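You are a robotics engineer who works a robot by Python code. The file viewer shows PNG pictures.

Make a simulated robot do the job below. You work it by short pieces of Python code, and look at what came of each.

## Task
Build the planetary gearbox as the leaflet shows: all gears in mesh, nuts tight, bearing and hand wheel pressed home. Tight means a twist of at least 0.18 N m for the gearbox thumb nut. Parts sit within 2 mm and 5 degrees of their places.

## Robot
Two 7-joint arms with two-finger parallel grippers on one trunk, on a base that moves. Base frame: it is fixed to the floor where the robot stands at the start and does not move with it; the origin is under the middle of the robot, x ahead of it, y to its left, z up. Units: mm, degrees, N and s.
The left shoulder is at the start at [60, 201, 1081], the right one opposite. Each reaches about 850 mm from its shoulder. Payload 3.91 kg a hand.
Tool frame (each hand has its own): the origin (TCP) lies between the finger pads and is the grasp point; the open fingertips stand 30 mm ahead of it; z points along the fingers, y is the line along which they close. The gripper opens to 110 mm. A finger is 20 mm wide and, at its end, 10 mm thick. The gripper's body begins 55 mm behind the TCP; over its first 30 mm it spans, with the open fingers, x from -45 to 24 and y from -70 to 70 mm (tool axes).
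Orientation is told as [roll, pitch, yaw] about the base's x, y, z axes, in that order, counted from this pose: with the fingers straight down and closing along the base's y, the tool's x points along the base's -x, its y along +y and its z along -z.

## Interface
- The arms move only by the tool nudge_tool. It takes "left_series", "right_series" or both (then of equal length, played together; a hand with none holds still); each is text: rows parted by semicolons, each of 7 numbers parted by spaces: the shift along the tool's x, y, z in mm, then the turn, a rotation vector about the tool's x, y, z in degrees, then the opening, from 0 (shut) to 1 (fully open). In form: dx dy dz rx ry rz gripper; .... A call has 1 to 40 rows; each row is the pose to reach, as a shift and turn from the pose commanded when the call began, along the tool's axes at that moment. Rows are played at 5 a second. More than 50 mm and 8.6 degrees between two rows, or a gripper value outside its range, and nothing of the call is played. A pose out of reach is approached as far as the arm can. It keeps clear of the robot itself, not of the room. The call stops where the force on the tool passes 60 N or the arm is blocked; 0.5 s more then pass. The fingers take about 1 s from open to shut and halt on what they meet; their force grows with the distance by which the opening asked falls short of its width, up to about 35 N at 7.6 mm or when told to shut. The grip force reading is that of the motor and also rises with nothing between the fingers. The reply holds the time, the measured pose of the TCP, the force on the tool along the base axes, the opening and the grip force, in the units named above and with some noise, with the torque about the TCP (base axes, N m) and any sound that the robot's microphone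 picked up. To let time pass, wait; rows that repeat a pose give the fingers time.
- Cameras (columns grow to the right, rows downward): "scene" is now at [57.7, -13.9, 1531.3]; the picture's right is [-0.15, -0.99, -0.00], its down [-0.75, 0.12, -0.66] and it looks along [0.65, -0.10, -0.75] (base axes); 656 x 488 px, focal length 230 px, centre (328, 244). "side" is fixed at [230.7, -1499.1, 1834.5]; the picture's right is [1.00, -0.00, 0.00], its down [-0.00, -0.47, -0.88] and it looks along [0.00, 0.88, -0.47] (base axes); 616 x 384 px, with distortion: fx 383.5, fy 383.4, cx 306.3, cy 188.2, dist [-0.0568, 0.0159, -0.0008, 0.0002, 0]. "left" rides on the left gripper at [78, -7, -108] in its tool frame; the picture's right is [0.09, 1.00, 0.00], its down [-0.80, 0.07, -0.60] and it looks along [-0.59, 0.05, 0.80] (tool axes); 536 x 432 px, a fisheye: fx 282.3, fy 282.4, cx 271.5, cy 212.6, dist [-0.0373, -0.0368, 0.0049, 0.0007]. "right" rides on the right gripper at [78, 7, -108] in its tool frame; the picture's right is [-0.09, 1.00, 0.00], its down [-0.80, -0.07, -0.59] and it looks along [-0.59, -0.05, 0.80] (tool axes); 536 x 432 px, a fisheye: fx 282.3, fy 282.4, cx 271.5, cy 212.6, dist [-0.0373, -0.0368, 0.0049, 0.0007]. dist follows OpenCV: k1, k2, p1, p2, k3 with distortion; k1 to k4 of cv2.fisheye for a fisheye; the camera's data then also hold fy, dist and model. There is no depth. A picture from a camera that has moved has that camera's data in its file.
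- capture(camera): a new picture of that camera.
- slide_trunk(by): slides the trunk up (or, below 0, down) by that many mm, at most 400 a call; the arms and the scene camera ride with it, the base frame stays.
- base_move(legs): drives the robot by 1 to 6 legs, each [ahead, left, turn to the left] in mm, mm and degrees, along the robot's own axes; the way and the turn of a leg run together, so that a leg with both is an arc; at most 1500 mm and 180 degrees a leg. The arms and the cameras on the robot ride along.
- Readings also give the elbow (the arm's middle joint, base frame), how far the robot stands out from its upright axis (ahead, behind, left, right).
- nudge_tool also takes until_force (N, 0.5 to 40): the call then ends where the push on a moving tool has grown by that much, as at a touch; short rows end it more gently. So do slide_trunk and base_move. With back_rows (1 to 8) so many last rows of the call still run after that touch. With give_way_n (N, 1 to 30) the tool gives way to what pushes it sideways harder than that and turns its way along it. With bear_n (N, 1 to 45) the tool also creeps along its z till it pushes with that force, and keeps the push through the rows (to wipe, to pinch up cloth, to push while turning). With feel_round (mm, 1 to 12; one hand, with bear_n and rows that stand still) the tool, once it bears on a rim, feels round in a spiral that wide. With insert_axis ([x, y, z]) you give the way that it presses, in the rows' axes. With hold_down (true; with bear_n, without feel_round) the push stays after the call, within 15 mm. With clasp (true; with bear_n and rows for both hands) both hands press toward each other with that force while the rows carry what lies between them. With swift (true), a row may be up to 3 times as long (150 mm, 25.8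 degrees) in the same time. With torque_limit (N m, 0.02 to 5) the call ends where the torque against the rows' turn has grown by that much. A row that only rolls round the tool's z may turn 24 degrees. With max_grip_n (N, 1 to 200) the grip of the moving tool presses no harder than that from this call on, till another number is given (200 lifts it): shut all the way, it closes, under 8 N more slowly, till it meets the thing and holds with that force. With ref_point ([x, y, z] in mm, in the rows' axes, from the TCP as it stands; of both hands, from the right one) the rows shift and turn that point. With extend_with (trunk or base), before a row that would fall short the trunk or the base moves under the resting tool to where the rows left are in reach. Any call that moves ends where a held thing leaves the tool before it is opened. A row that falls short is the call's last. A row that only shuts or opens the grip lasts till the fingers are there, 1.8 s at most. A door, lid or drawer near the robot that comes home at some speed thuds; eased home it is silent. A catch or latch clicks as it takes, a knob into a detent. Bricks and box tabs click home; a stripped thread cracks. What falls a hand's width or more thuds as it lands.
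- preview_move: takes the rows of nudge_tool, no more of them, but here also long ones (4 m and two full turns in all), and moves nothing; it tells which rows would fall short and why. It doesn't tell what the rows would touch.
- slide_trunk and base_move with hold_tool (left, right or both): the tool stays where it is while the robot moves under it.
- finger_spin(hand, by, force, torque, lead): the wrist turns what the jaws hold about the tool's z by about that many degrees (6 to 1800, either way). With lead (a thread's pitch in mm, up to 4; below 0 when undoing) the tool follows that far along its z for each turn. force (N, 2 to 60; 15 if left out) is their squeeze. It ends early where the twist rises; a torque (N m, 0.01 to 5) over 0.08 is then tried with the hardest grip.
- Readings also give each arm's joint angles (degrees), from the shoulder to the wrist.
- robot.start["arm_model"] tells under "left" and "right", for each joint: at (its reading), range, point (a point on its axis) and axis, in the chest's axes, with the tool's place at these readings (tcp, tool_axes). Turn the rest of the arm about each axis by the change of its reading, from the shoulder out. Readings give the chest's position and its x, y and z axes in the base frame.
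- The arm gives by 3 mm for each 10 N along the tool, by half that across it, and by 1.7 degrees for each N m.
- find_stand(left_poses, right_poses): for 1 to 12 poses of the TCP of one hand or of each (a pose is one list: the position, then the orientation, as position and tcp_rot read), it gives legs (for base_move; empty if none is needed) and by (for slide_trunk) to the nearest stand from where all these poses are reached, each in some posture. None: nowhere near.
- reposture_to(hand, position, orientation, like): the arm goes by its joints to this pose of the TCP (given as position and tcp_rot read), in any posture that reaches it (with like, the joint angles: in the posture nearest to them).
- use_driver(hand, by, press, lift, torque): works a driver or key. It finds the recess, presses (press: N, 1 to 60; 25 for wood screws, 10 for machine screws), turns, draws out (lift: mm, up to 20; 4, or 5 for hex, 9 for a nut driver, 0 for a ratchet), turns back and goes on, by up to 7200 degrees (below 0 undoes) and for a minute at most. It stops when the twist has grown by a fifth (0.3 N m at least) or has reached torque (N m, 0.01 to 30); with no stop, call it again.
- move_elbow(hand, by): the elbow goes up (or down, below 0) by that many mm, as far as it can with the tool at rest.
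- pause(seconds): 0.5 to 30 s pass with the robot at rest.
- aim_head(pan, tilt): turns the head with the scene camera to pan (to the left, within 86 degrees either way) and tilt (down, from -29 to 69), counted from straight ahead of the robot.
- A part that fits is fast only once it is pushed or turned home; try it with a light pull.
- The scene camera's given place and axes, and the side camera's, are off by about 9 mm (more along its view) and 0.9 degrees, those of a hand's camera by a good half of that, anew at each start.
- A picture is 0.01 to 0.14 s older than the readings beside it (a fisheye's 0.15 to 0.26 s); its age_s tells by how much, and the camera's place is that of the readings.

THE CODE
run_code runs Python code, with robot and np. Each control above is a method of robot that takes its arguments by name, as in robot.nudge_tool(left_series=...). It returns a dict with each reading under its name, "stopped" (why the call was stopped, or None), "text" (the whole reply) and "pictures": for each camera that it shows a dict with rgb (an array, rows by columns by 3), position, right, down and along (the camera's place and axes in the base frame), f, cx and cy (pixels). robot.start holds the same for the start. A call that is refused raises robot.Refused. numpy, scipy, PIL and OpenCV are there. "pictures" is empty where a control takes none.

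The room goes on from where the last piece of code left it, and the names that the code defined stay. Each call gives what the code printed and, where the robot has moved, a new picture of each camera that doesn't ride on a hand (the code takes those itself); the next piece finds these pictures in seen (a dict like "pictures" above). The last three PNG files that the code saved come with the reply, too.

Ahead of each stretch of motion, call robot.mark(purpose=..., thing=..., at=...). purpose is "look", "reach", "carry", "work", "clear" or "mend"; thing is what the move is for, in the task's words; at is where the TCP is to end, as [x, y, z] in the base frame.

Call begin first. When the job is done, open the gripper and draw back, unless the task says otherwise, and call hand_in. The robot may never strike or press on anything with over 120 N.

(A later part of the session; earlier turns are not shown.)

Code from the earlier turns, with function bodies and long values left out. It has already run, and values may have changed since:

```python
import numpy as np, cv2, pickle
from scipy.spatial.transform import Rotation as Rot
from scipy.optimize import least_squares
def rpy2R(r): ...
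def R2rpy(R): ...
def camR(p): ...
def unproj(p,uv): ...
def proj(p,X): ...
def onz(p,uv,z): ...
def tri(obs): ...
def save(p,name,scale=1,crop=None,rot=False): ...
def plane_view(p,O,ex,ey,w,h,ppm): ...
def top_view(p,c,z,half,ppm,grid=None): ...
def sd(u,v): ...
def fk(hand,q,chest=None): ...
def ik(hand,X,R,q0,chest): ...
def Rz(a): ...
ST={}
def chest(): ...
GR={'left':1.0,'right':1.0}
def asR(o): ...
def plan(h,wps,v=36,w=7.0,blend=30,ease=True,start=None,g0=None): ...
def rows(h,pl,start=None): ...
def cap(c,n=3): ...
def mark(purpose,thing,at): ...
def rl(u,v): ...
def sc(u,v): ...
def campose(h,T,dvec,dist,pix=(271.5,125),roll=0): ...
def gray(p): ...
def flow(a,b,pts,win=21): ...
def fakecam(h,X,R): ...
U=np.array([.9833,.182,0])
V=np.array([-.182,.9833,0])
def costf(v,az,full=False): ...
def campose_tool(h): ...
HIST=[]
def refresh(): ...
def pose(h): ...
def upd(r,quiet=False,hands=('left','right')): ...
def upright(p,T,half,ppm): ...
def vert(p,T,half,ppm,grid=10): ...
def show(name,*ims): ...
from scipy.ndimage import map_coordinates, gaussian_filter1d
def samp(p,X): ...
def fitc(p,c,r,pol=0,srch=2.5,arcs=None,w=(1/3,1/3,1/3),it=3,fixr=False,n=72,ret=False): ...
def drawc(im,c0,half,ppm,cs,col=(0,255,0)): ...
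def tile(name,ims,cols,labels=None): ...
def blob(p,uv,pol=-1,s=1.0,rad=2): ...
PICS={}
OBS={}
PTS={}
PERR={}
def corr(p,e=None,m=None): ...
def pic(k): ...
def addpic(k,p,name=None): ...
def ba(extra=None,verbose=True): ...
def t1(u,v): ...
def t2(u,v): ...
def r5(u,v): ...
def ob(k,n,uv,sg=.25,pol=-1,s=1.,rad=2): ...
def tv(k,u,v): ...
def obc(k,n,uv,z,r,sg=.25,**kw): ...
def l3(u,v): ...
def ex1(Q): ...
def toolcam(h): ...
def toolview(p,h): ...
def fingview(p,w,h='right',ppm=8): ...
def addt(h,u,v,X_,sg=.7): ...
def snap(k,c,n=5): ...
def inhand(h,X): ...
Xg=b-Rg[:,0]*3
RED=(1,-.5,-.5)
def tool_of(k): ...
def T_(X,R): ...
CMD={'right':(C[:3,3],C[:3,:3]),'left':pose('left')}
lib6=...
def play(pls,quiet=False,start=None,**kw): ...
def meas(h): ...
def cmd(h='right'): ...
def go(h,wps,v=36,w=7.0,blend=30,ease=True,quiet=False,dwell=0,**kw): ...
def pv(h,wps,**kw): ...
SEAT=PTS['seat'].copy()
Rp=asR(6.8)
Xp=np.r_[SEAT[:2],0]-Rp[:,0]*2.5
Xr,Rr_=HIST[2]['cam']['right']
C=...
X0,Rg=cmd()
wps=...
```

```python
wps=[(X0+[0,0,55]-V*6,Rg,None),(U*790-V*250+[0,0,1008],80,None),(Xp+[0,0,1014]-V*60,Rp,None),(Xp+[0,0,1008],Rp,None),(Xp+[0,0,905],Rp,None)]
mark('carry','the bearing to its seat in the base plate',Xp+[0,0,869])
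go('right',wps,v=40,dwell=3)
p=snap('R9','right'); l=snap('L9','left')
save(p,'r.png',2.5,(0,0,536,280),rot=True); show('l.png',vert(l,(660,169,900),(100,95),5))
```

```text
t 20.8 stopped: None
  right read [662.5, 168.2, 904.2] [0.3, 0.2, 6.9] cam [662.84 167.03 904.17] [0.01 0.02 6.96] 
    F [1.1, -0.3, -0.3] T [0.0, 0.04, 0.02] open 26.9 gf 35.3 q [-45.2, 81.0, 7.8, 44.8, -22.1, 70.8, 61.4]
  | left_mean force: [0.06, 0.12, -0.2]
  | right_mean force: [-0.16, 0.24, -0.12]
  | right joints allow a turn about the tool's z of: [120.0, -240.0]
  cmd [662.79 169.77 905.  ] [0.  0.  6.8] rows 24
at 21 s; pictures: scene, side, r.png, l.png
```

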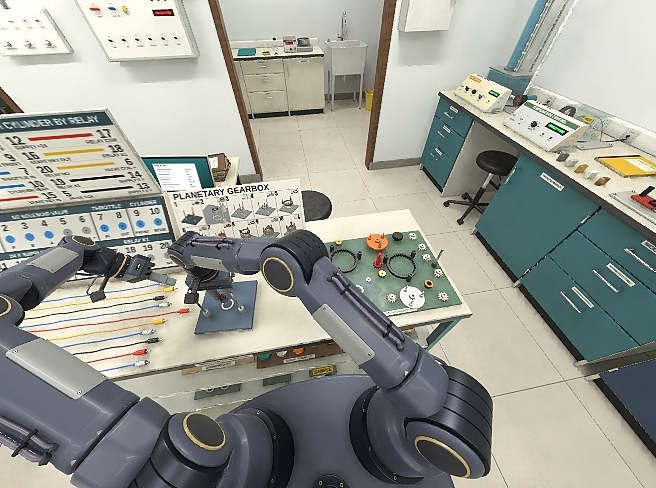

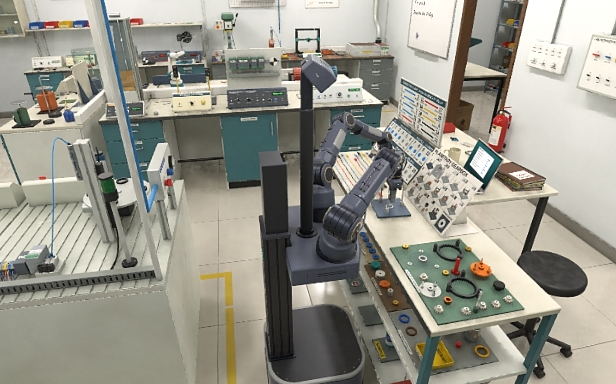

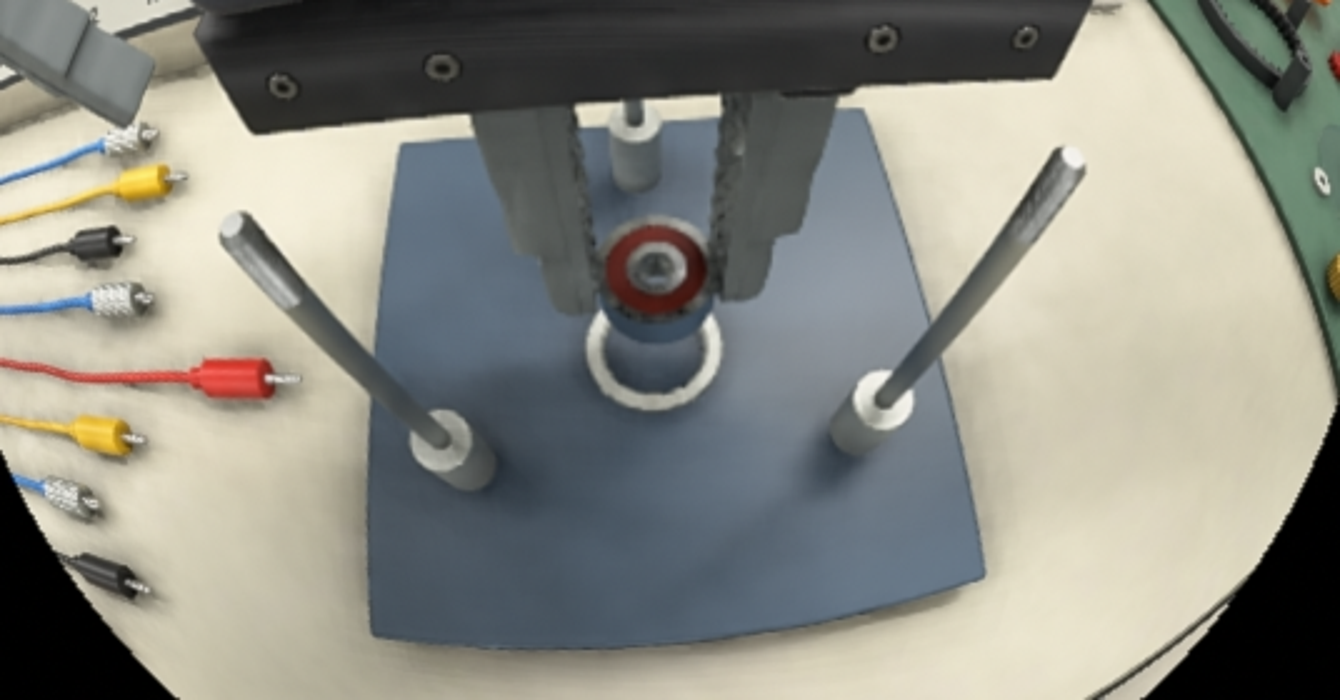

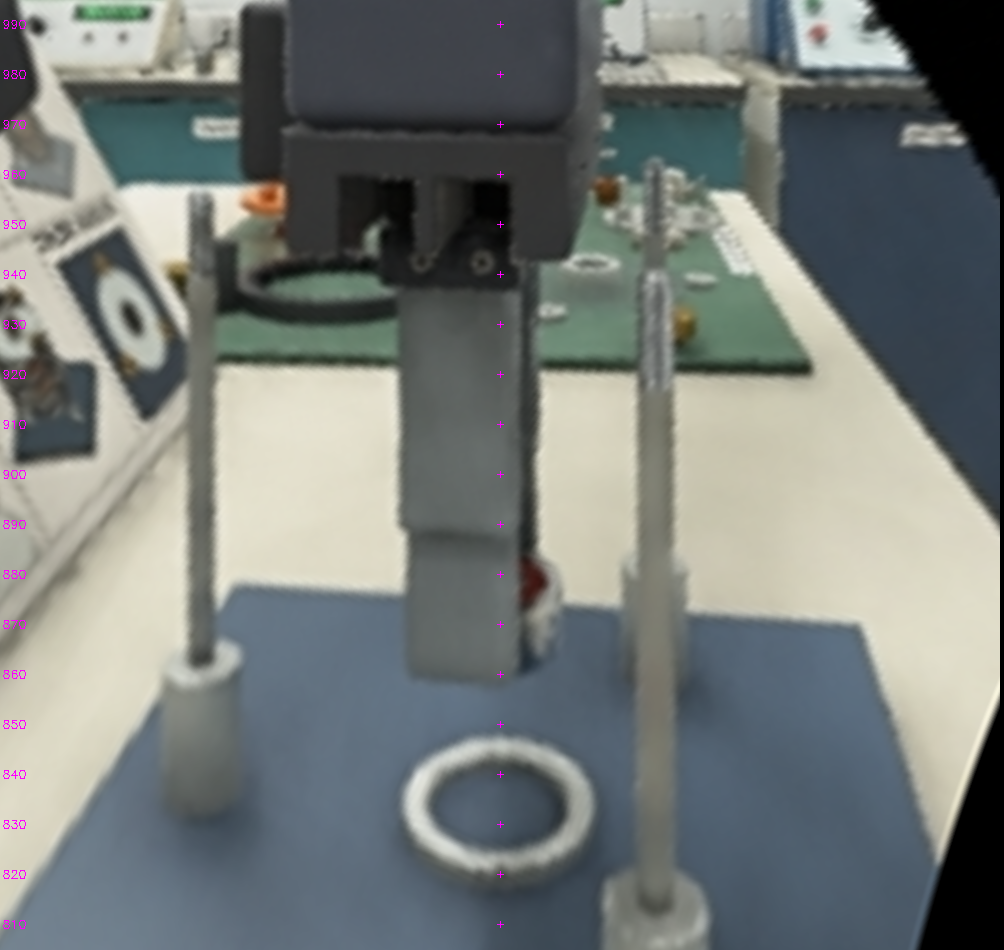

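```python
p=pic('R9')
print(obc('R9','seat',r5(655,349),837.7,19.3,sg=.15,pol=-1,srch=2,arcs=[(80,290)]))
print(obc('R9','sp1',r5(441,441),860,8,sg=.3,pol=-1,srch=1.5,arcs=[(150,420)]))
print(obc('R9','sp2',r5(884,399),860,8,sg=.3,pol=-1,srch=1.5,arcs=[(-50,220)]))
print(obc('R9','pt1',r5(231,226),957.5,2.2,sg=.25,pol=-1,srch=.8,arcs=[(150,400)]))
print(obc('R9','pt2',r5(1071,159),957.5,2.2,sg=.25,pol=-1,srch=.8))
for n,uv in dict(cFL=(400,144),cFR=(862,108),cNL=(371,635),cNR=(986,576)).items(): ob('R9',n,r5(*uv),.4,0)
ob('R9','earA',r5(1322,180),.4,s=1.2)
print(obc('L9','seat',OBS['L4']['seat'][:2],837.7,19.3,sg=.2,pol=-1,srch=2,arcs=[(190,390)]))
print(obc('L4','seat',OBS['L4']['seat'][:2],837.7,19.3,sg=.2,pol=-1,srch=2,arcs=[(190,390)]))
names=[n for n in OBS['L4'] if n!='seat']; uv=np.array([OBS['L4'][n][:2] for n in names]); f_=flow(PICS['L4'],PICS['L9'],uv,11); print(f_-uv)
for n,q in zip(names,f_): OBS['L9'][n]=np.r_[q,OBS['L4'][n][2]]
ba(ex1,verbose=1)
for n in('seat','sp0','sp1','sp2','pt0','pt1','pt2','cFL','cFR','cNL','cNR','matFL'): print(n,PTS[n])
p=pic('R9'); X9,Rt=tool_of('R9'); print(X9,R2rpy(Rt))
q=toolview(p,'right'); bh=fitc(q,[2.5,0,24],11.05,-1,1.5,w=RED); print('in hand',bh, 'world',X9+Rt@bh[0])
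print('seat inner',fitc(p,PTS['seat'],14.5,1,1.5,arcs=[(90,280)]))
tile('t1.png',[drawc(top_view(p,PTS[n],PTS[n][2],hf,200/hf),PTS[n],hf,200/hf,[(PTS[n],r_)]) for n,hf,r_ in(('seat',25,19.3),('sp1',12,8),('sp2',12,8),('pt1',6,2.2),('pt2',6,2.2))],3)
```

```text
(array([658.68, 168.19, 837.7 ]), 18.66, 0.12)
(array([621.8 , 217.32, 860.  ]), 7.88, 0.07)
(array([635.09, 111.41, 860.  ]), 7.72, 0.07)
(array([621.29, 216.61, 957.5 ]), 1.69, 0.04)
(array([634.24, 112.18, 957.5 ]), 1.75, 0.06)
(array([659.46, 172.18, 837.7 ]), 18.54, 0.18)
(array([660.39, 168.57, 837.7 ]), 18.77, 0.23)
[[-0.14  0.16]
 [ 1.09  0.77]
 [-0.33  0.36]
 [-0.25  0.2 ]
 [-0.26  0.09]
 [ 0.    0.15]
 [-0.17 -0.24]
 [-0.28 -0.11]]
left [ 0.57  3.12 -0.44 -0.09 -0.35 -0.3 ] +- [0.42 0.4  0.64 0.12 0.12 0.1 ]
right [-0.81  5.05 -5.54 -0.16 -0.14  0.26] +- [0.39 0.37 0.64 0.1  0.09 0.09]
scene [ 2.49  0.97  9.68 -0.42 -0.03  0.89] +- [3.28 3.25 1.63 0.24 0.22 0.13]
R4 17 rms 0.15 [ 0.65  0.96 -0.63 -0.03 -0.01  0.03] []
R5 11 rms 0.25 [ 0.8  -0.76 -0.5   0.02  0.05  0.02] []
L2 25 rms 0.43 [-1.97 -0.68  1.02 -0.08 -0.01  0.05] []
L4 9 rms 0.63 [-1.44 -0.09 -0.79  0.06  0.03 -0.03] []
S4 22 rms 0.40 [ 0.01 -0.01 -0.01  0.    0.   -0.  ] []
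L0 4 rms 0.38 [-0.07 -0.48 -0.32 -0.03  0.03 -0.04] []
R0 1 rms 0.35 [-0.25  0.54  0.21  0.06 -0.    0.05] []
R7 6 rms 0.34 [ 0.69 -0.74  0.29 -0.04 -0.04  0.  ] []
R9 10 rms 0.22 [ 0.96  0.8   0.06  0.02 -0.01 -0.11] []
L9 9 rms 0.90 [-0.25 -0.15  1.13 -0.04 -0.04 -0.  ] [('sp1', 2.0)]
seat [660.06 169.02 837.1 ]
sp0 [721.34 176.47 859.43]
sp1 [623.11 218.4  859.4 ]
sp2 [635.97 112.27 859.49]
pt0 [721.41 176.48 956.51]
pt1 [623.11 218.38 956.54]
pt2 [635.97 112.31 956.53]
cFL [732.74 261.8  832.97]
cFR [753.09  95.8  832.97]
cNL [567.19 242.23 832.95]
cNR [587.3   75.85 832.93]
matFL [928.51 -98.21 824.41]
[663.83 167.72 904.25] [0.03 0.   6.85]
in hand (array([ 2.3 ,  0.58, 24.  ]), np.float64(11.133376608040994), np.float64(0.13589795540722616)) world [661.47 168.03 880.25]
seat inner (array([660.3 , 168.84, 837.1 ]), np.float64(14.75563288118977), np.float64(0.16347281192448243))
at 21 s; pictures: t1.png
```

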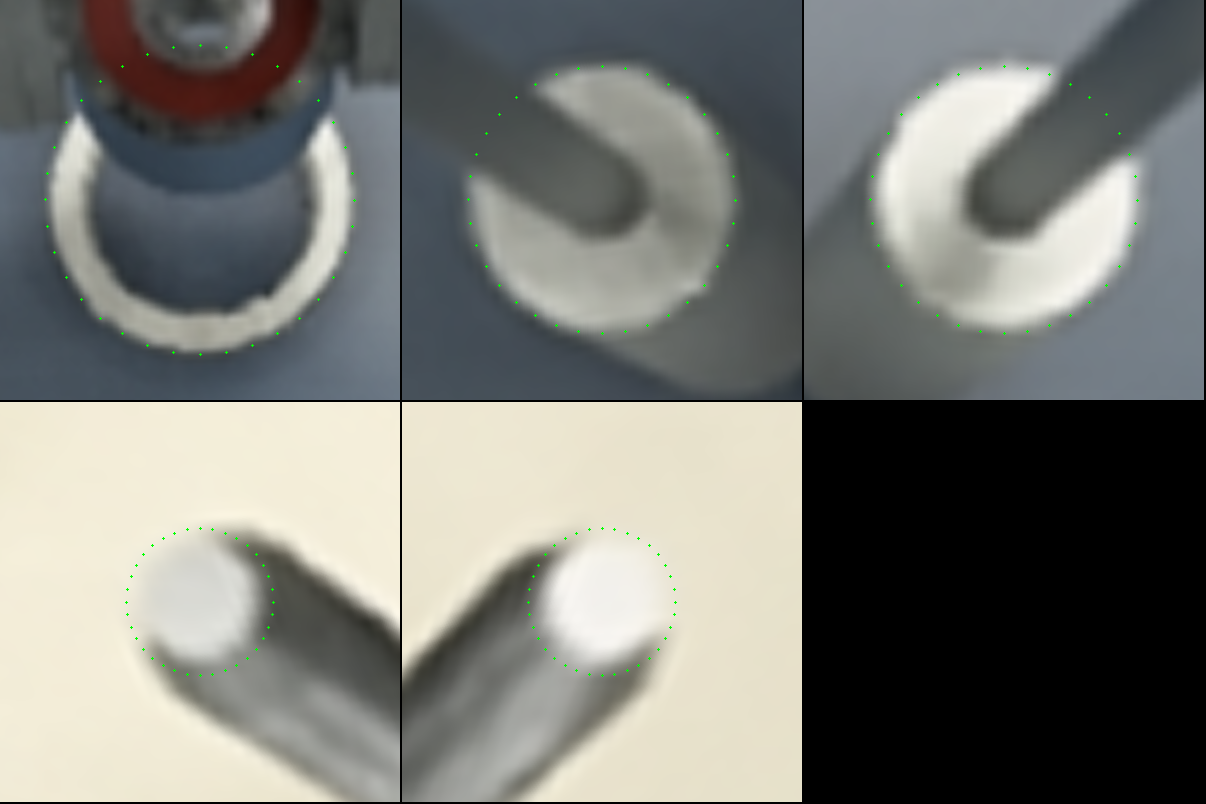

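```python
lib7=r'''
def edge_res(p,segs,srch=3.0):
    """segs: list of (points Nx3, normals Nx3, pol). returns image edge points and model"""
    out=[]
    for X,N,pol in segs:
        s=np.linspace(-srch,srch,41); Q=X[:,None,:]+N[:,None,:]*s[None,:,None]; I=samp(p,Q).mean(2)
        g=pol*gaussian_filter1d(I,2,axis=1,order=1,mode='nearest'); j=np.clip(g.argmax(1),1,39); i=np.arange(len(X))
        y0,y1,y2=g[i,j-1],g[i,j],g[i,j+1]; off=np.clip((y0-y2)/(2*(y0-2*y1+y2)-1e-9),-1,1); t=s[j]+off*(s[1]-s[0])
        uv=proj(p,X+N*t[:,None]); ok=(j>1)&(j<39)&(np.abs(I[:,0]-I[:,-1])>50)&(uv[:,1]>3)&(uv[:,1]<228)&(np.hypot(uv[:,0]-271.5,uv[:,1]-212.6)<258)
        if ok.any(): out.append((X[ok],N[ok],uv[ok]))
    return out
def plate_segs(p):
    cs=[PTS[n] for n in('cFL','cFR','cNR','cNL')]; c=np.mean(cs,0); segs=[]
    for i,(a,b) in enumerate(zip(cs,cs[1:]+cs[:1])):
        t=np.linspace(.04,.96,24)[:,None]; X=a+(b-a)*t; n=np.cross(b-a,[0,0,1]); n/=np.linalg.norm(n); n*=np.sign(n@(a-c))
        if (p['position']-a)@n<4: segs.append((X+n*EOFF,np.tile(n,(24,1)),1))
    return segs
EOFF=0.0
def localize(k,pts=(),verbose=True,sig=1.0):
    """pose of picture k from the plate's edges, and from point sightings (X,uv,sigma)"""
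    e=PERR.get(k,np.zeros(6))
    for srch in(4,2):
        p=corr(PICS[k],e); E=edge_res(p,plate_segs(p),srch)
        def f(e):
            q=corr(PICS[k],e); o=[e/(np.array([1,1,.8,.1,.1,.1])*sig)]
            for X,N,uv in E:
                d=((onz(q,uv,X[0,2])-X)*N).sum(1)/.45; o.append(d/np.sqrt(np.sqrt(1+d**4)))
            for X,uv,sg in pts: o.append((proj(q,X)[0]-uv)/sg)
            return np.concatenate(o)
        e=least_squares(f,e).x
    PERR[k]=e; q=pic(k)
    if verbose: print(k,'pose err',e,'edges',[(len(X),round(float(np.median(((onz(q,uv,X[0,2])-X)*N).sum(1))),2)) for X,N,uv in E],[ (proj(q,X)[0]-uv).round(1) for X,uv,sg in pts])
    return q
'''
open('lib7.py','w').write(lib7); exec(lib7)
e9=PERR['R9'].copy(); localize('R9'); PERR['R9']=e9; p=pic('R9'); print([(len(X),np.median(((onz(p,uv,X[0,2])-X)*N).sum(1))) for X,N,uv in edge_res(p,plate_segs(p),2)])
X0,Rg=cmd()
go('right',[(X0+[-1.0,0.95,-10],None,None),(X0+[-1.0,0.95,-29],None,None)],v=14,dwell=3)
p=snap('R10','right'); l=snap('L10','left'); p=localize('R10')
X9,Rt=tool_of('R10'); q=toolview(p,'right'); bh=fitc(q,[2.8,0,23.2],11.05,-1,1.5,w=RED); print(X9,R2rpy(Rt),'in hand',bh, 'world',X9+Rt@bh[0])
print('seat',fitc(p,PTS['seat'],18.7,-1,1.5,arcs=[(130,245)],fixr=True))
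show('l.png',vert(l,(660,169,845),(35,25),11,5),top_view(p,PTS['seat'],837.1,27,10))
```

```text
R9 pose err [ 1.47  0.84 -0.61  0.02  0.01 -0.04] edges [(4, -0.02), (12, 0.04), (2, 0.24), (19, -0.0)] []
[(4, np.float64(0.4153652952915642)), (9, np.float64(0.4658498797569309)), (2, np.float64(0.7197957977935046)), (17, np.float64(0.2158250138710645))]
t 22.3 stopped: None
  right read [661.0, 170.1, 876.3] [0.3, 0.2, 6.9] cam [661.89 169.28 877.5 ] [0.01 0.15 6.88] 
    F [0.4, 0.2, -1.0] T [0.01, 0.0, 0.05] open 26.9 gf 35.5 q [-44.9, 83.6, 7.3, 44.6, -22.3, 68.3, 61.5]
  | left_mean force: [-0.25, 0.43, -0.01]
  | right_mean force: [-0.28, -0.11, -0.18]
  | right joints allow a turn about the tool's z of: [120.0, -240.0]
  cmd [661.79 170.72 876.  ] [0.  0.  6.8] rows 7
R10 pose err [-0.03  0.24 -0.65  0.01  0.02 -0.01] edges [(10, 0.04), (19, -0.01)] []
[661.82 169.52 876.82] [0.02 0.17 6.87] in hand (array([ 2.75,  0.62, 23.2 ]), np.float64(11.070840123515605), np.float64(0.13404457293843813)) world [658.94 169.81 853.63]
seat (array([658.31, 168.98, 837.1 ]), 18.7, np.float64(0.07593146011541903))
at 22 s; pictures: scene, side, l.png
```

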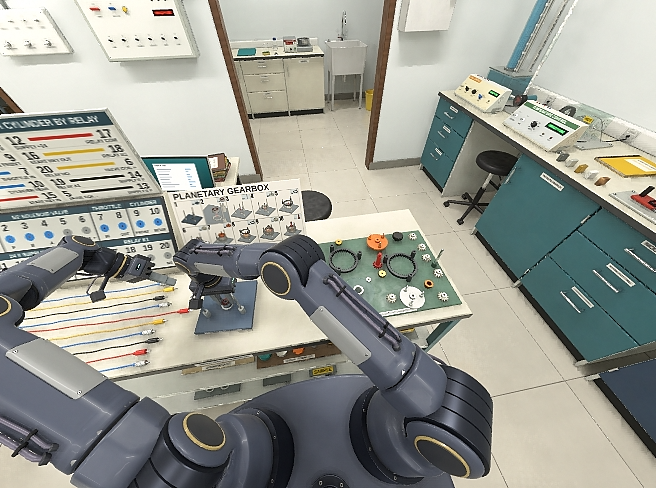

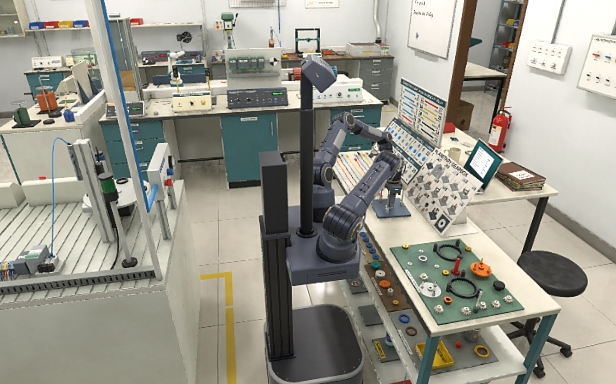

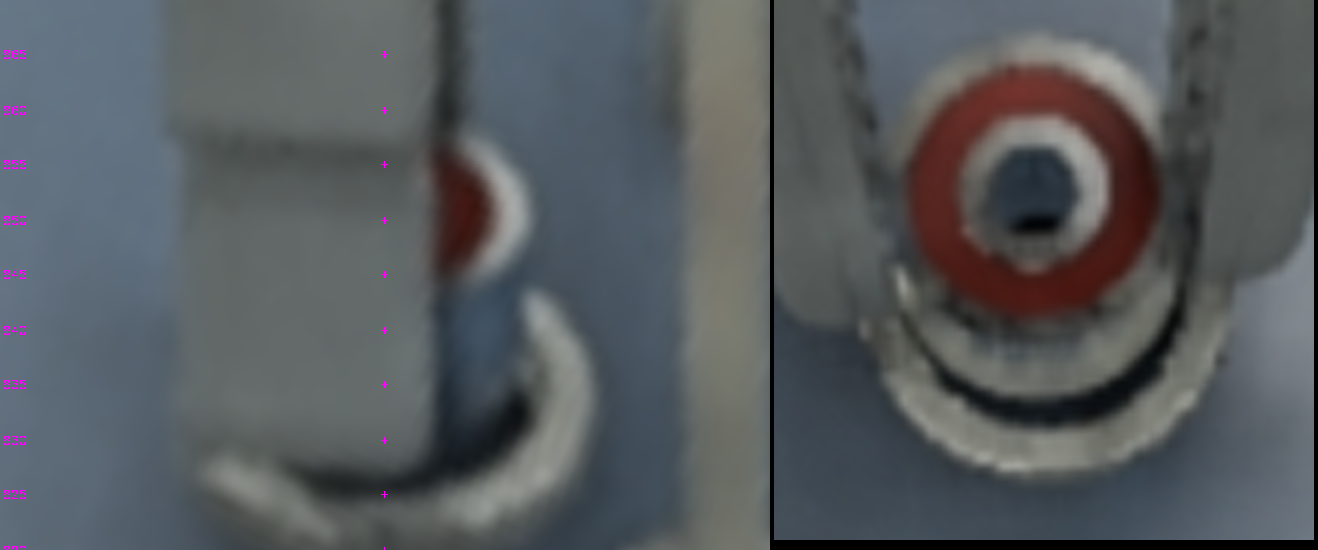

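```python
X0,Rg=cmd()
go('right',[(X0+[-.7,-.7,-2],None,None),(X0+[-.7,-.7,-12],None,None)],v=2,blend=0.5,ease=False,until_force=8)
```

```text
t 24.1 stopped: stopped in row 7 (right hand): the force on the tool changed by as much as was asked; the commanded pose now lies on the row's line, as far along as the tool got
  right read [662.4, 169.7, 870.0] [0.2, 0.1, 7.0] cam [661.43 168.95 868.8 ] [-0.02  0.08  6.96] 
    F [0.6, -1.4, 0.4] T [-0.05, 0.0, 0.02] open 26.9 gf 34.7 q [-44.2, 84.2, 8.7, 45.0, -24.1, 67.7, 62.3]
  | right joints allow a turn about the tool's z of: [120.0, -240.0]
  | stopped in row 7 (right hand): the force on the tool changed by as much as was asked; the commanded pose now lies on the row's line, as far along as the tool got
  cmd [661.92 169.32 869.4 ] [0.  0.  6.8] rows 7
at 24 s; pictures: scene, side
```

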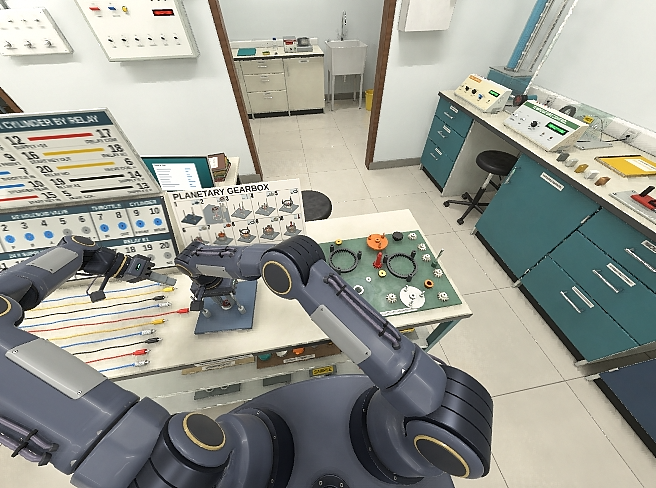

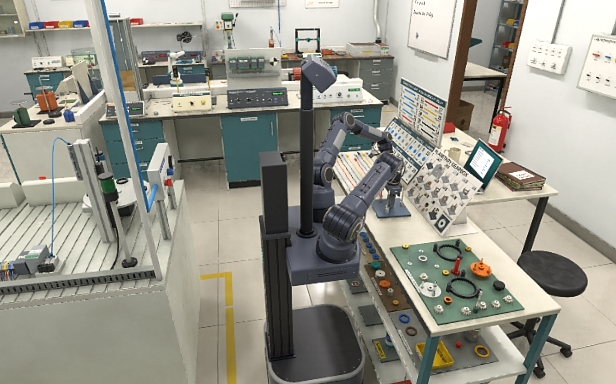

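```python
p=snap('R11','right'); l11=snap('L11','left')
X0,Rg=cmd()
mark('work','press the bearing home',X0-[0,0,2])
play({'right':[(X0,Rg,0)]*8},bear_n=35)
p2=snap('R12','right'); l12=snap('L12','left')
for k in('R11','R12'):
    q=toolview(pic(k),'right'); print(fitc(q,[2.8,0,23.2],11.05,-1,1.5,w=RED))
tile('l.png',[vert(pic('L11'),(660,169,840),(30,22),10,5),vert(pic('L12'),(660,169,840),(30,22),10,5),top_view(pic('R11'),PTS['seat'],837.1,(22,30),10),top_view(pic('R12'),PTS['seat'],837.1,(22,30),10)],2)
```

```text
t 25.9 stopped: None
  right read [662.4, 169.9, 869.9] [0.0, 0.0, 6.8] cam [661.06 169.73 869.  ] [-0.22 -0.12  6.82] 
    F [-0.9, -5.8, 34.7] T [-0.64, 0.1, 0.01] open 26.9 gf 34.9 q [-44.4, 85.0, 8.5, 43.7, -24.0, 68.4, 62.2]
  | left_mean force: [0.04, 0.04, 0.04]
  | right_mean force: [-0.91, -4.61, 27.56]
  | right joints allow a turn about the tool's z of: [120.0, -240.0]
  cmd [661.92 169.32 869.45] [0.  0.  6.8] rows 8
(array([ 2.83,  0.56, 23.2 ]), np.float64(11.056065544255626), np.float64(0.1535210471102126))
(array([ 2.77,  0.54, 23.2 ]), np.float64(11.029438776431203), np.float64(0.14876014435451385))
at 26 s; pictures: scene, side, l.png
```

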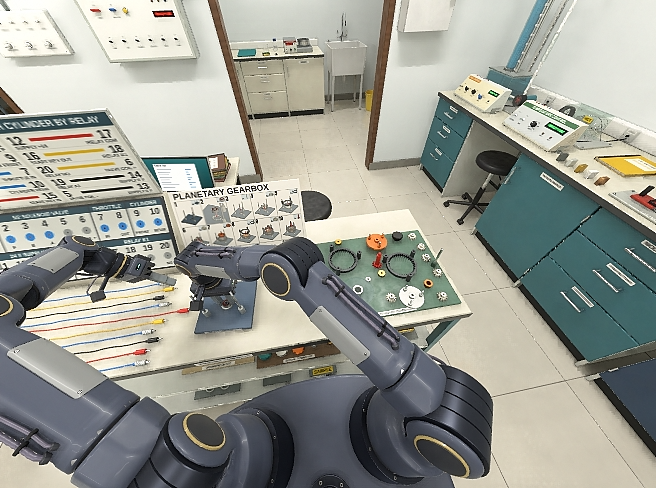

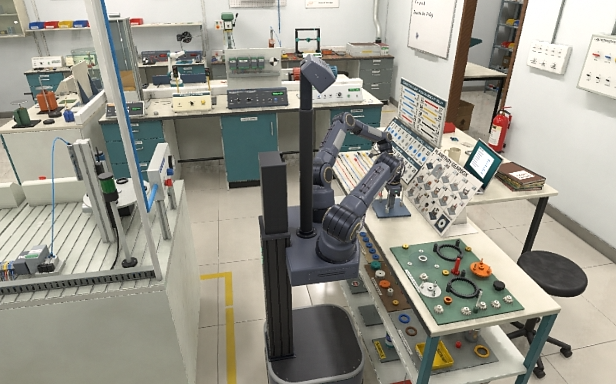

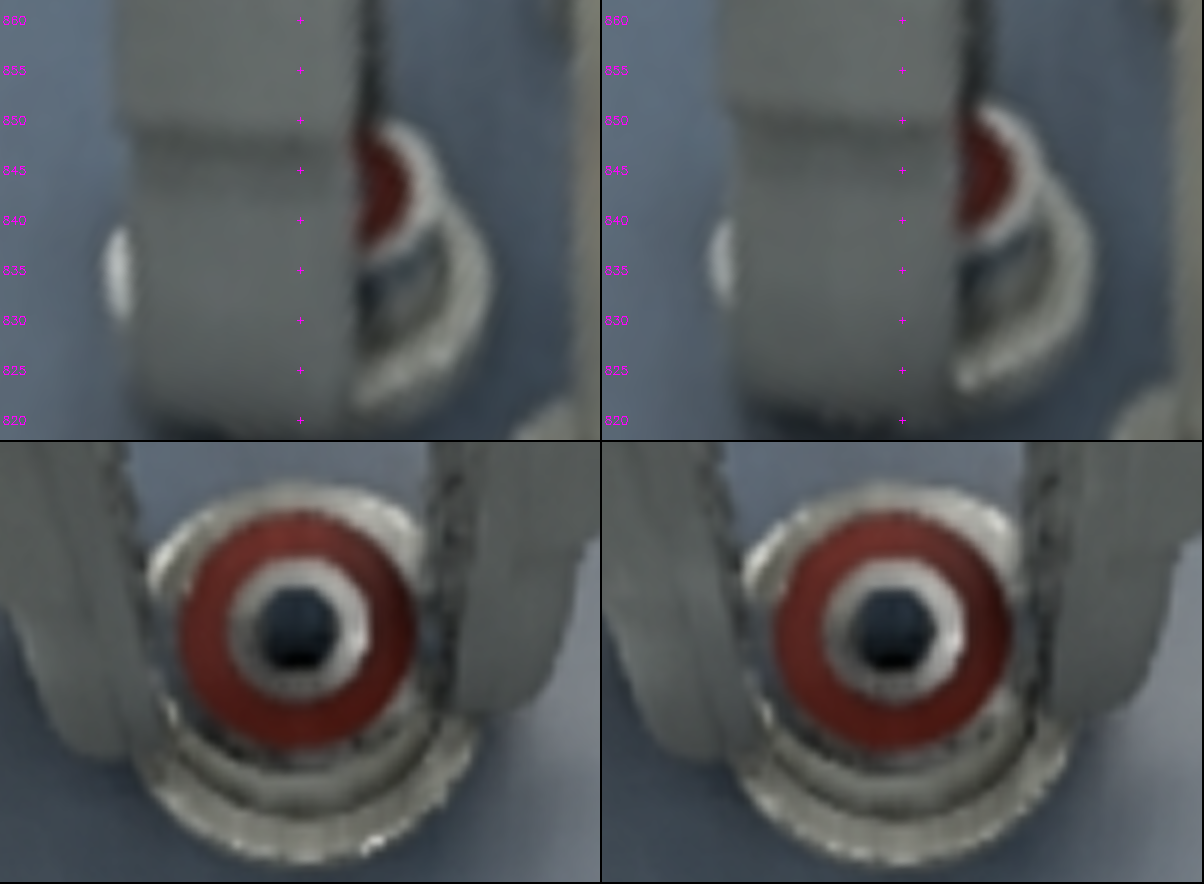

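```python
X0,Rg=cmd()
mark('work','check the bearing with a light pull',X0+[0,0,2])
play({'right':[(X0+[0,0,2],Rg,0)]*4})
l13=snap('L13','left')
```

```text
t 26.8 stopped: None
  right read [662.4, 169.9, 869.9] [0.0, 0.0, 6.8] cam [661.05 169.8  868.99] [-0.23 -0.12  6.82] 
    F [-1.4, -4.3, 30.8] T [-0.3, 0.18, 0.0] open 26.9 gf 35.1 q [-44.4, 84.9, 8.5, 43.8, -24.0, 68.3, 62.2]
  | left_mean force: [0.09, 0.02, -0.19]
  | right_mean force: [-1.18, -4.96, 31.54]
  | right joints allow a turn about the tool's z of: [120.0, -240.0]
  cmd [661.92 169.32 871.45] [0.  0.  6.8] rows 4
at 27 s; pictures: scene, side
```

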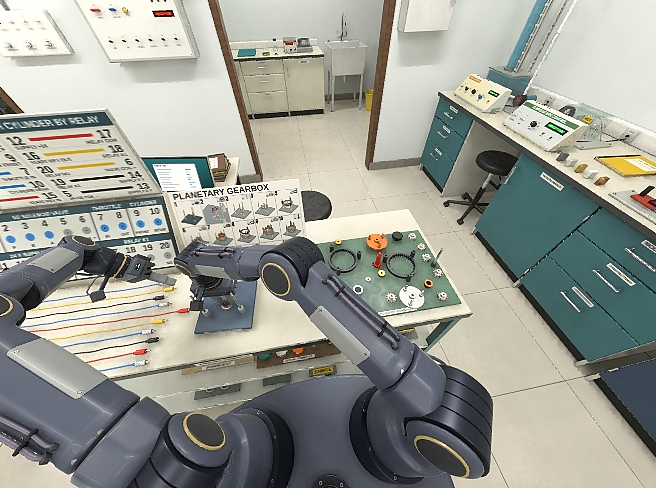

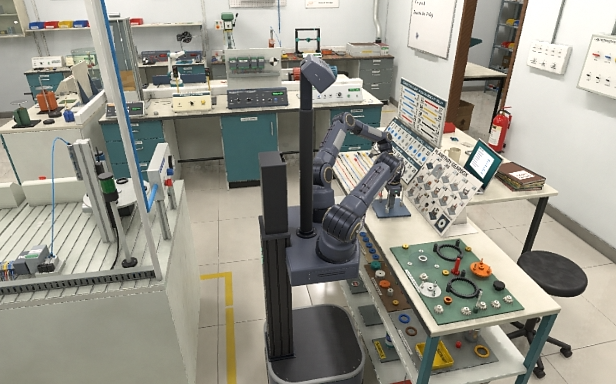

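```python
X0,Rg=cmd(); X0[2]=869.45-31*0.3; CMD['right']=(X0.copy(),Rg)
play({'right':[(X0+[0,0,d],Rg,0) for d in(5,9,11.5,11.5,11.5,11.5)]})
l14=snap('L14','left'); p=snap('R14','right')
print(fitc(toolview(p,'right'),[2.8,0,23.2],11.05,-1,1.5,w=RED))
def still(k,ref='L12'):
    q=pic(ref); q=dict(q); q['rgb']=PICS[k]['rgb']; q.pop('_f',None); return q
tile('l.png',[vert(still('L12'),(660,169,840),(30,22),10,5),vert(still('L14'),(660,169,840),(30,22),10,5)],2)
```

```text
t 28.1 stopped: None
  right read [662.3, 169.9, 869.9] [0.0, 0.0, 6.8] cam [661.06 169.79 869.  ] [-0.24 -0.12  6.82] 
    F [1.7, -0.4, 7.3] T [-0.04, -0.01, -0.01] open 26.9 gf 34.9 q [-44.5, 84.4, 8.4, 44.7, -23.9, 67.9, 62.4]
  | left_mean force: [-0.12, 0.06, 0.22]
  | right_mean force: [1.52, -1.18, 7.62]
  | right joints allow a turn about the tool's z of: [120.0, -240.0]
  cmd [661.92 169.32 871.65] [0.  0.  6.8] rows 6
(array([ 2.73,  0.59, 23.2 ]), np.float64(11.03036048368753), np.float64(0.13752357625317657))
at 28 s; pictures: scene, side, l.png
```

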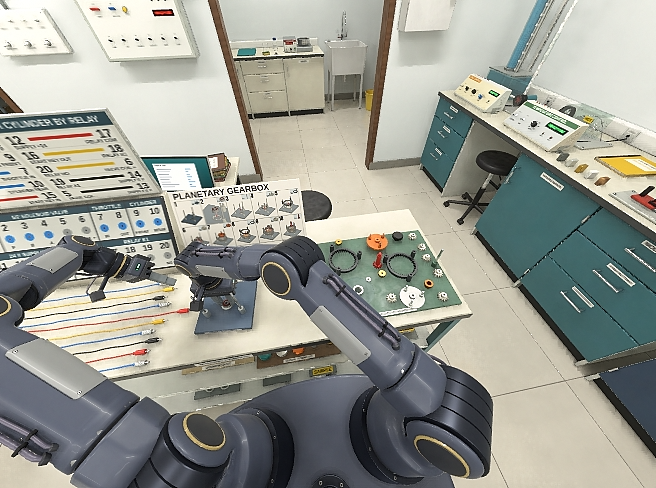

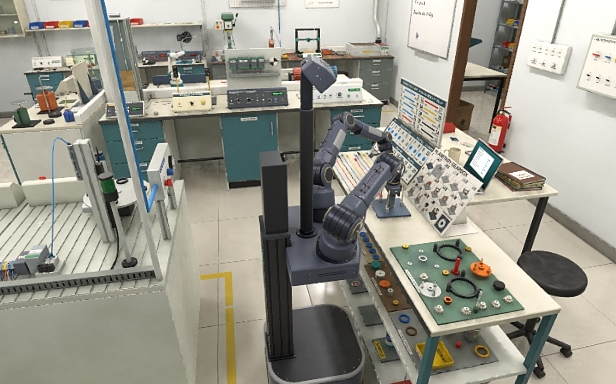

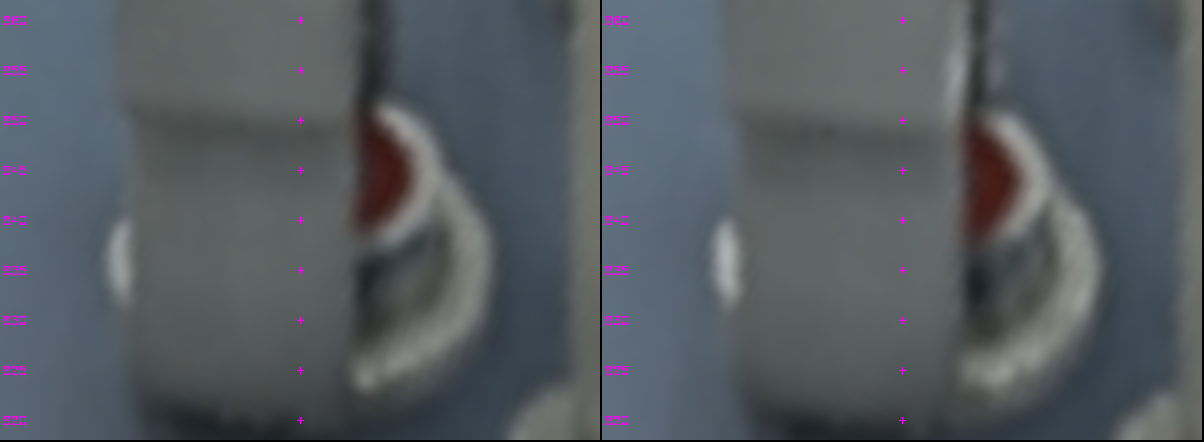

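```python
X0,Rg=cmd(); X0[2]=869.45-7.4/2.05; CMD['right']=(X0.copy(),Rg)
play({'right':[(X0+[0,0,d],Rg,0) for d in(4,6.5,6.5,6.5,6.5)]})
l15=snap('L15','left'); p=snap('R15','right')
print(fitc(toolview(p,'right'),[2.8,0,23.2],11.05,-1,1.5,w=RED))
tile('l.png',[vert(still('L14'),(660,169,840),(30,22),10,5),vert(still('L15'),(660,169,840),(30,22),10,5)],2)
```

```text
t 29.5 stopped: None
  right read [661.8, 169.1, 871.9] [0.0, 0.0, 6.9] cam [659.9  168.47 871.68] [-0.2  -0.04  6.84] 
    F [1.0, 1.2, -0.9] T [0.01, -0.02, -0.02] open 26.9 gf 34.6 q [-44.5, 83.9, 8.4, 45.2, -23.8, 67.9, 62.4]
  | left_mean force: [0.13, 0.29, 0.01]
  | right_mean force: [0.45, -0.25, 0.38]
  | right joints allow a turn about the tool's z of: [120.0, -240.0]
  cmd [661.92 169.32 872.34] [0.  0.  6.8] rows 5
(array([ 2.71,  0.57, 23.2 ]), np.float64(11.00825136953334), np.float64(0.1478443743551363))
at 30 s; pictures: scene, side, l.png
```

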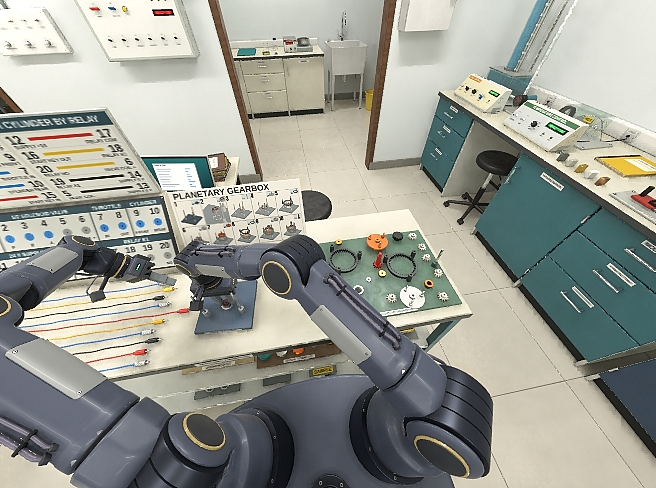

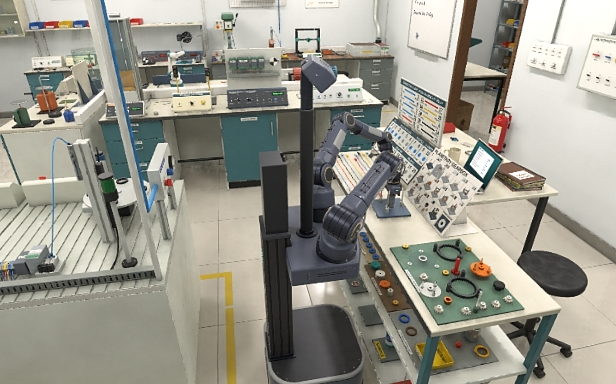

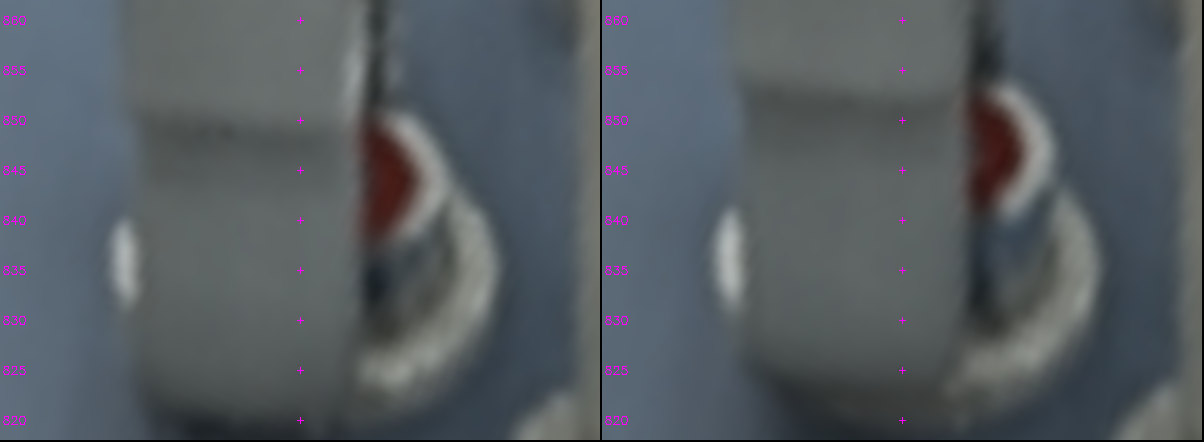

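```python
X0,Rg=cmd()
mark('mend','lift the bearing clear and set it in its seat again',[X0[0],X0[1],869.5])
play({'right':[(X0+[0,0,d],Rg,0) for d in(4,7,4,0.5,-2.0,-3.0,-3.0)]})
X0,Rg=cmd()
mark('work','press the bearing home from above',[X0[0],X0[1],875])
play({'right':[(X0,Rg,36/110),(X0+[0,0,5],Rg,36/110),(X0+[0,0,11],Rg,36/110),(X0+[0,0,12],Rg,36/110),(X0+[0,0,12],Rg,0)]})
l=snap('L16','left'); p=snap('R16','right')
show('l.png',vert(still('L16'),(660,169,845),(30,27),10,5),top_view(p,PTS['seat'],845,27,10))
```

```text
t 31.2 stopped: None
  right read [661.7, 169.6, 868.7] [0.1, 0.0, 6.9] cam [660.69 168.38 869.08] [-0.11 -0.05  6.87] 
    F [1.6, -0.4, 0.9] T [0.14, -0.03, 0.0] open 26.9 gf 34.7 q [-44.5, 84.2, 8.3, 45.0, -23.8, 67.7, 62.3]
  | right joints allow a turn about the tool's z of: [120.0, -240.0]
  | heard: snap
  cmd [661.92 169.32 869.34] [0.  0.  6.8] rows 7
t 33.3 stopped: None
  right read [659.3, 169.5, 880.6] [-0.1, 0.1, 6.9] cam [660.28 168.92 880.82] [-0.26  0.08  6.97] 
    F [-0.5, 0.3, 0.3] T [-0.01, 0.0, -0.03] open 0.2 gf 27.5 q [-44.8, 83.1, 8.4, 45.0, -23.5, 69.0, 62.3]
  | right joints allow a turn about the tool's z of: [120.0, -240.0]
  | heard: pop
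  cmd [661.92 169.32 881.34] [0.  0.  6.8] rows 5
at 33 s; pictures: scene, side, l.png
```

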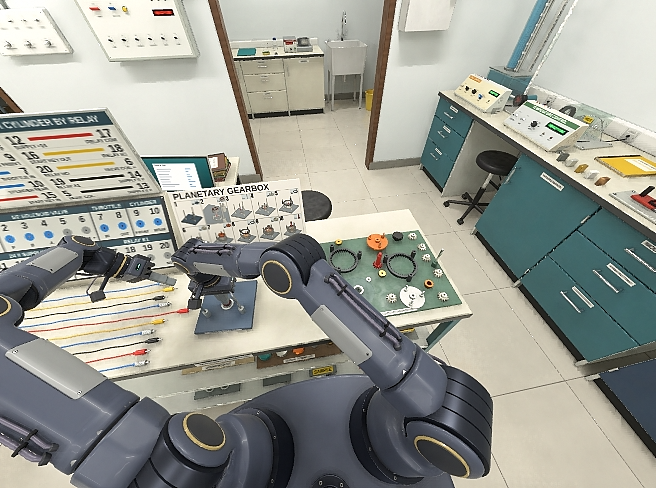

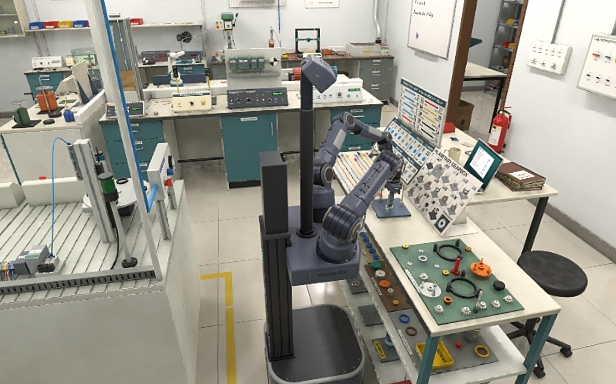

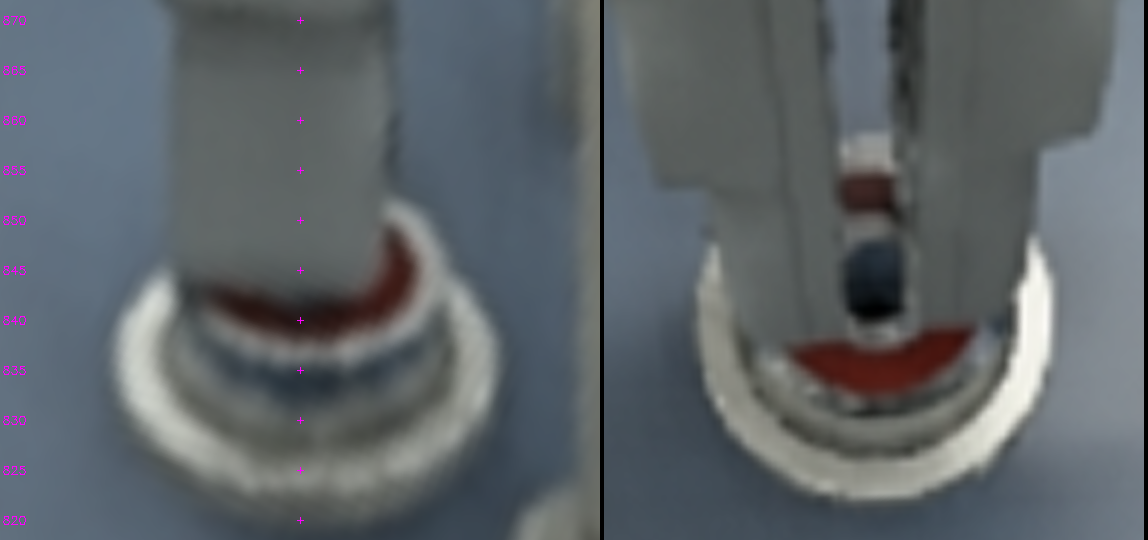

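```python
X0,Rg=cmd()
mark('mend','grip the bearing again and lift it clear',[X0[0],X0[1],877.5])
Z=lambda z:np.array([X0[0],X0[1],z])
play({'right':[(Z(881.3),Rg,38/110),(Z(876),Rg,38/110),(Z(871.5),Rg,38/110),(Z(870.7),Rg,38/110),(Z(870.7),Rg,0),(Z(870.7),Rg,0),(Z(874),Rg,0)]+[(Z(878),Rg,0)]*4})
l=snap('L17','left'); p=snap('R17','right')
print(fitc(toolview(p,'right'),[2.8,0,24.8],11.05,-1,1.5,w=RED))
show('l.png',vert(still('L17'),(660,169,845),(30,27),10,5),top_view(p,PTS['seat'],837.1,27,10))
```

```text
t 37.0 stopped: None
  right read [661.1, 170.1, 877.7] [-0.1, 0.2, 6.9] cam [660.61 169.54 876.5 ] [-0.35  0.18  6.91] 
    F [0.0, -0.1, 0.0] T [0.02, 0.01, -0.01] open 26.7 gf 35.0 q [-44.8, 83.7, 8.2, 44.4, -23.4, 69.1, 62.1]
  | left_mean force: [0.21, 0.0, -0.15]
  | right_mean force: [-0.1, 0.07, -0.21]
  | right joints allow a turn about the tool's z of: [120.0, -240.0]
  cmd [661.92 169.32 878.  ] [0.  0.  6.8] rows 11
(array([ 1.47,  0.54, 24.8 ]), np.float64(11.038033602667602), np.float64(0.14129976864012944))
at 37 s; pictures: scene, side, l.png
```

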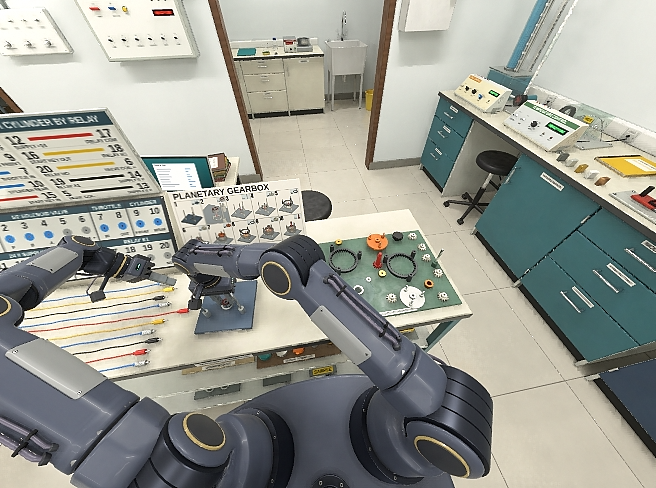

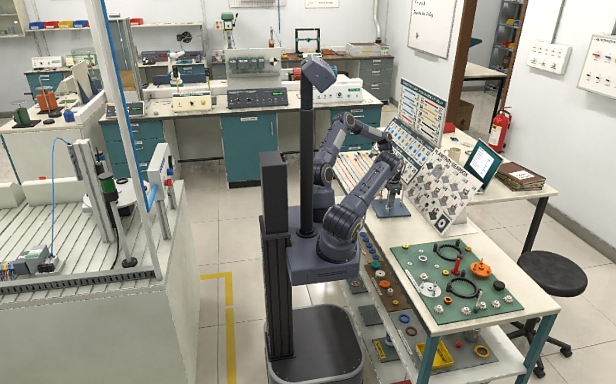

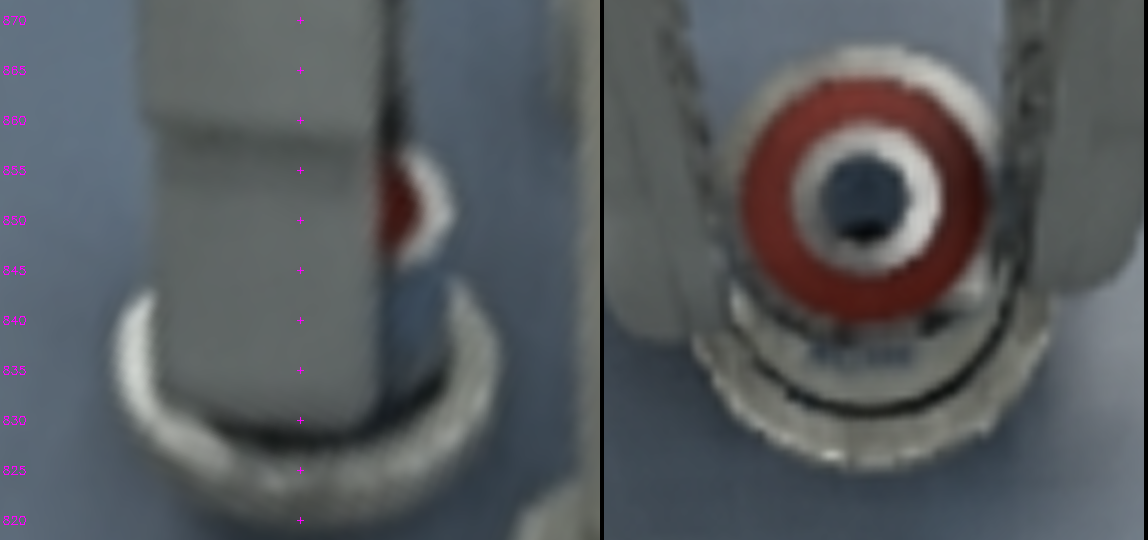

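```python
for k,zh in(('R10',23.2),('R11',23.2),('R12',23.2),('R15',23.2),('R17',24.8)):
    p=pic(k); X9,Rt=tool_of(k); bh=fitc(toolview(p,'right'),[2.3,0.5,zh],11.05,-1,1.5,w=RED)[0]; bw=X9+Rt@bh
    s1=fitc(p,[bw[0],bw[1],837.1],18.7,-1,2,arcs=[(128,246)],fixr=True,n=180)
    print(k,bw,s1[0],'bearing-seat',(bw-s1[0]),round(s1[2],2))
```

```text
R10 [658.97 169.79 853.63] [658.31 168.91 837.1 ] bearing-seat [ 0.66  0.88 16.53] 0.12
R11 [658.52 169.16 845.6 ] [658.75 168.89 837.1 ] bearing-seat [-0.23  0.27  8.5 ] 0.15
R12 [658.3  169.84 845.79] [658.58 169.59 837.1 ] bearing-seat [-0.29  0.25  8.69] 0.14
R15 [657.15 168.63 848.48] [657.75 168.45 837.1 ] bearing-seat [-0.6   0.18 11.38] 0.13
R17 [659.04 169.73 851.7 ] [659.15 169.54 837.1 ] bearing-seat [-0.11  0.19 14.6 ] 0.16
at 37 s; pictures: none, as the robot has not moved
```

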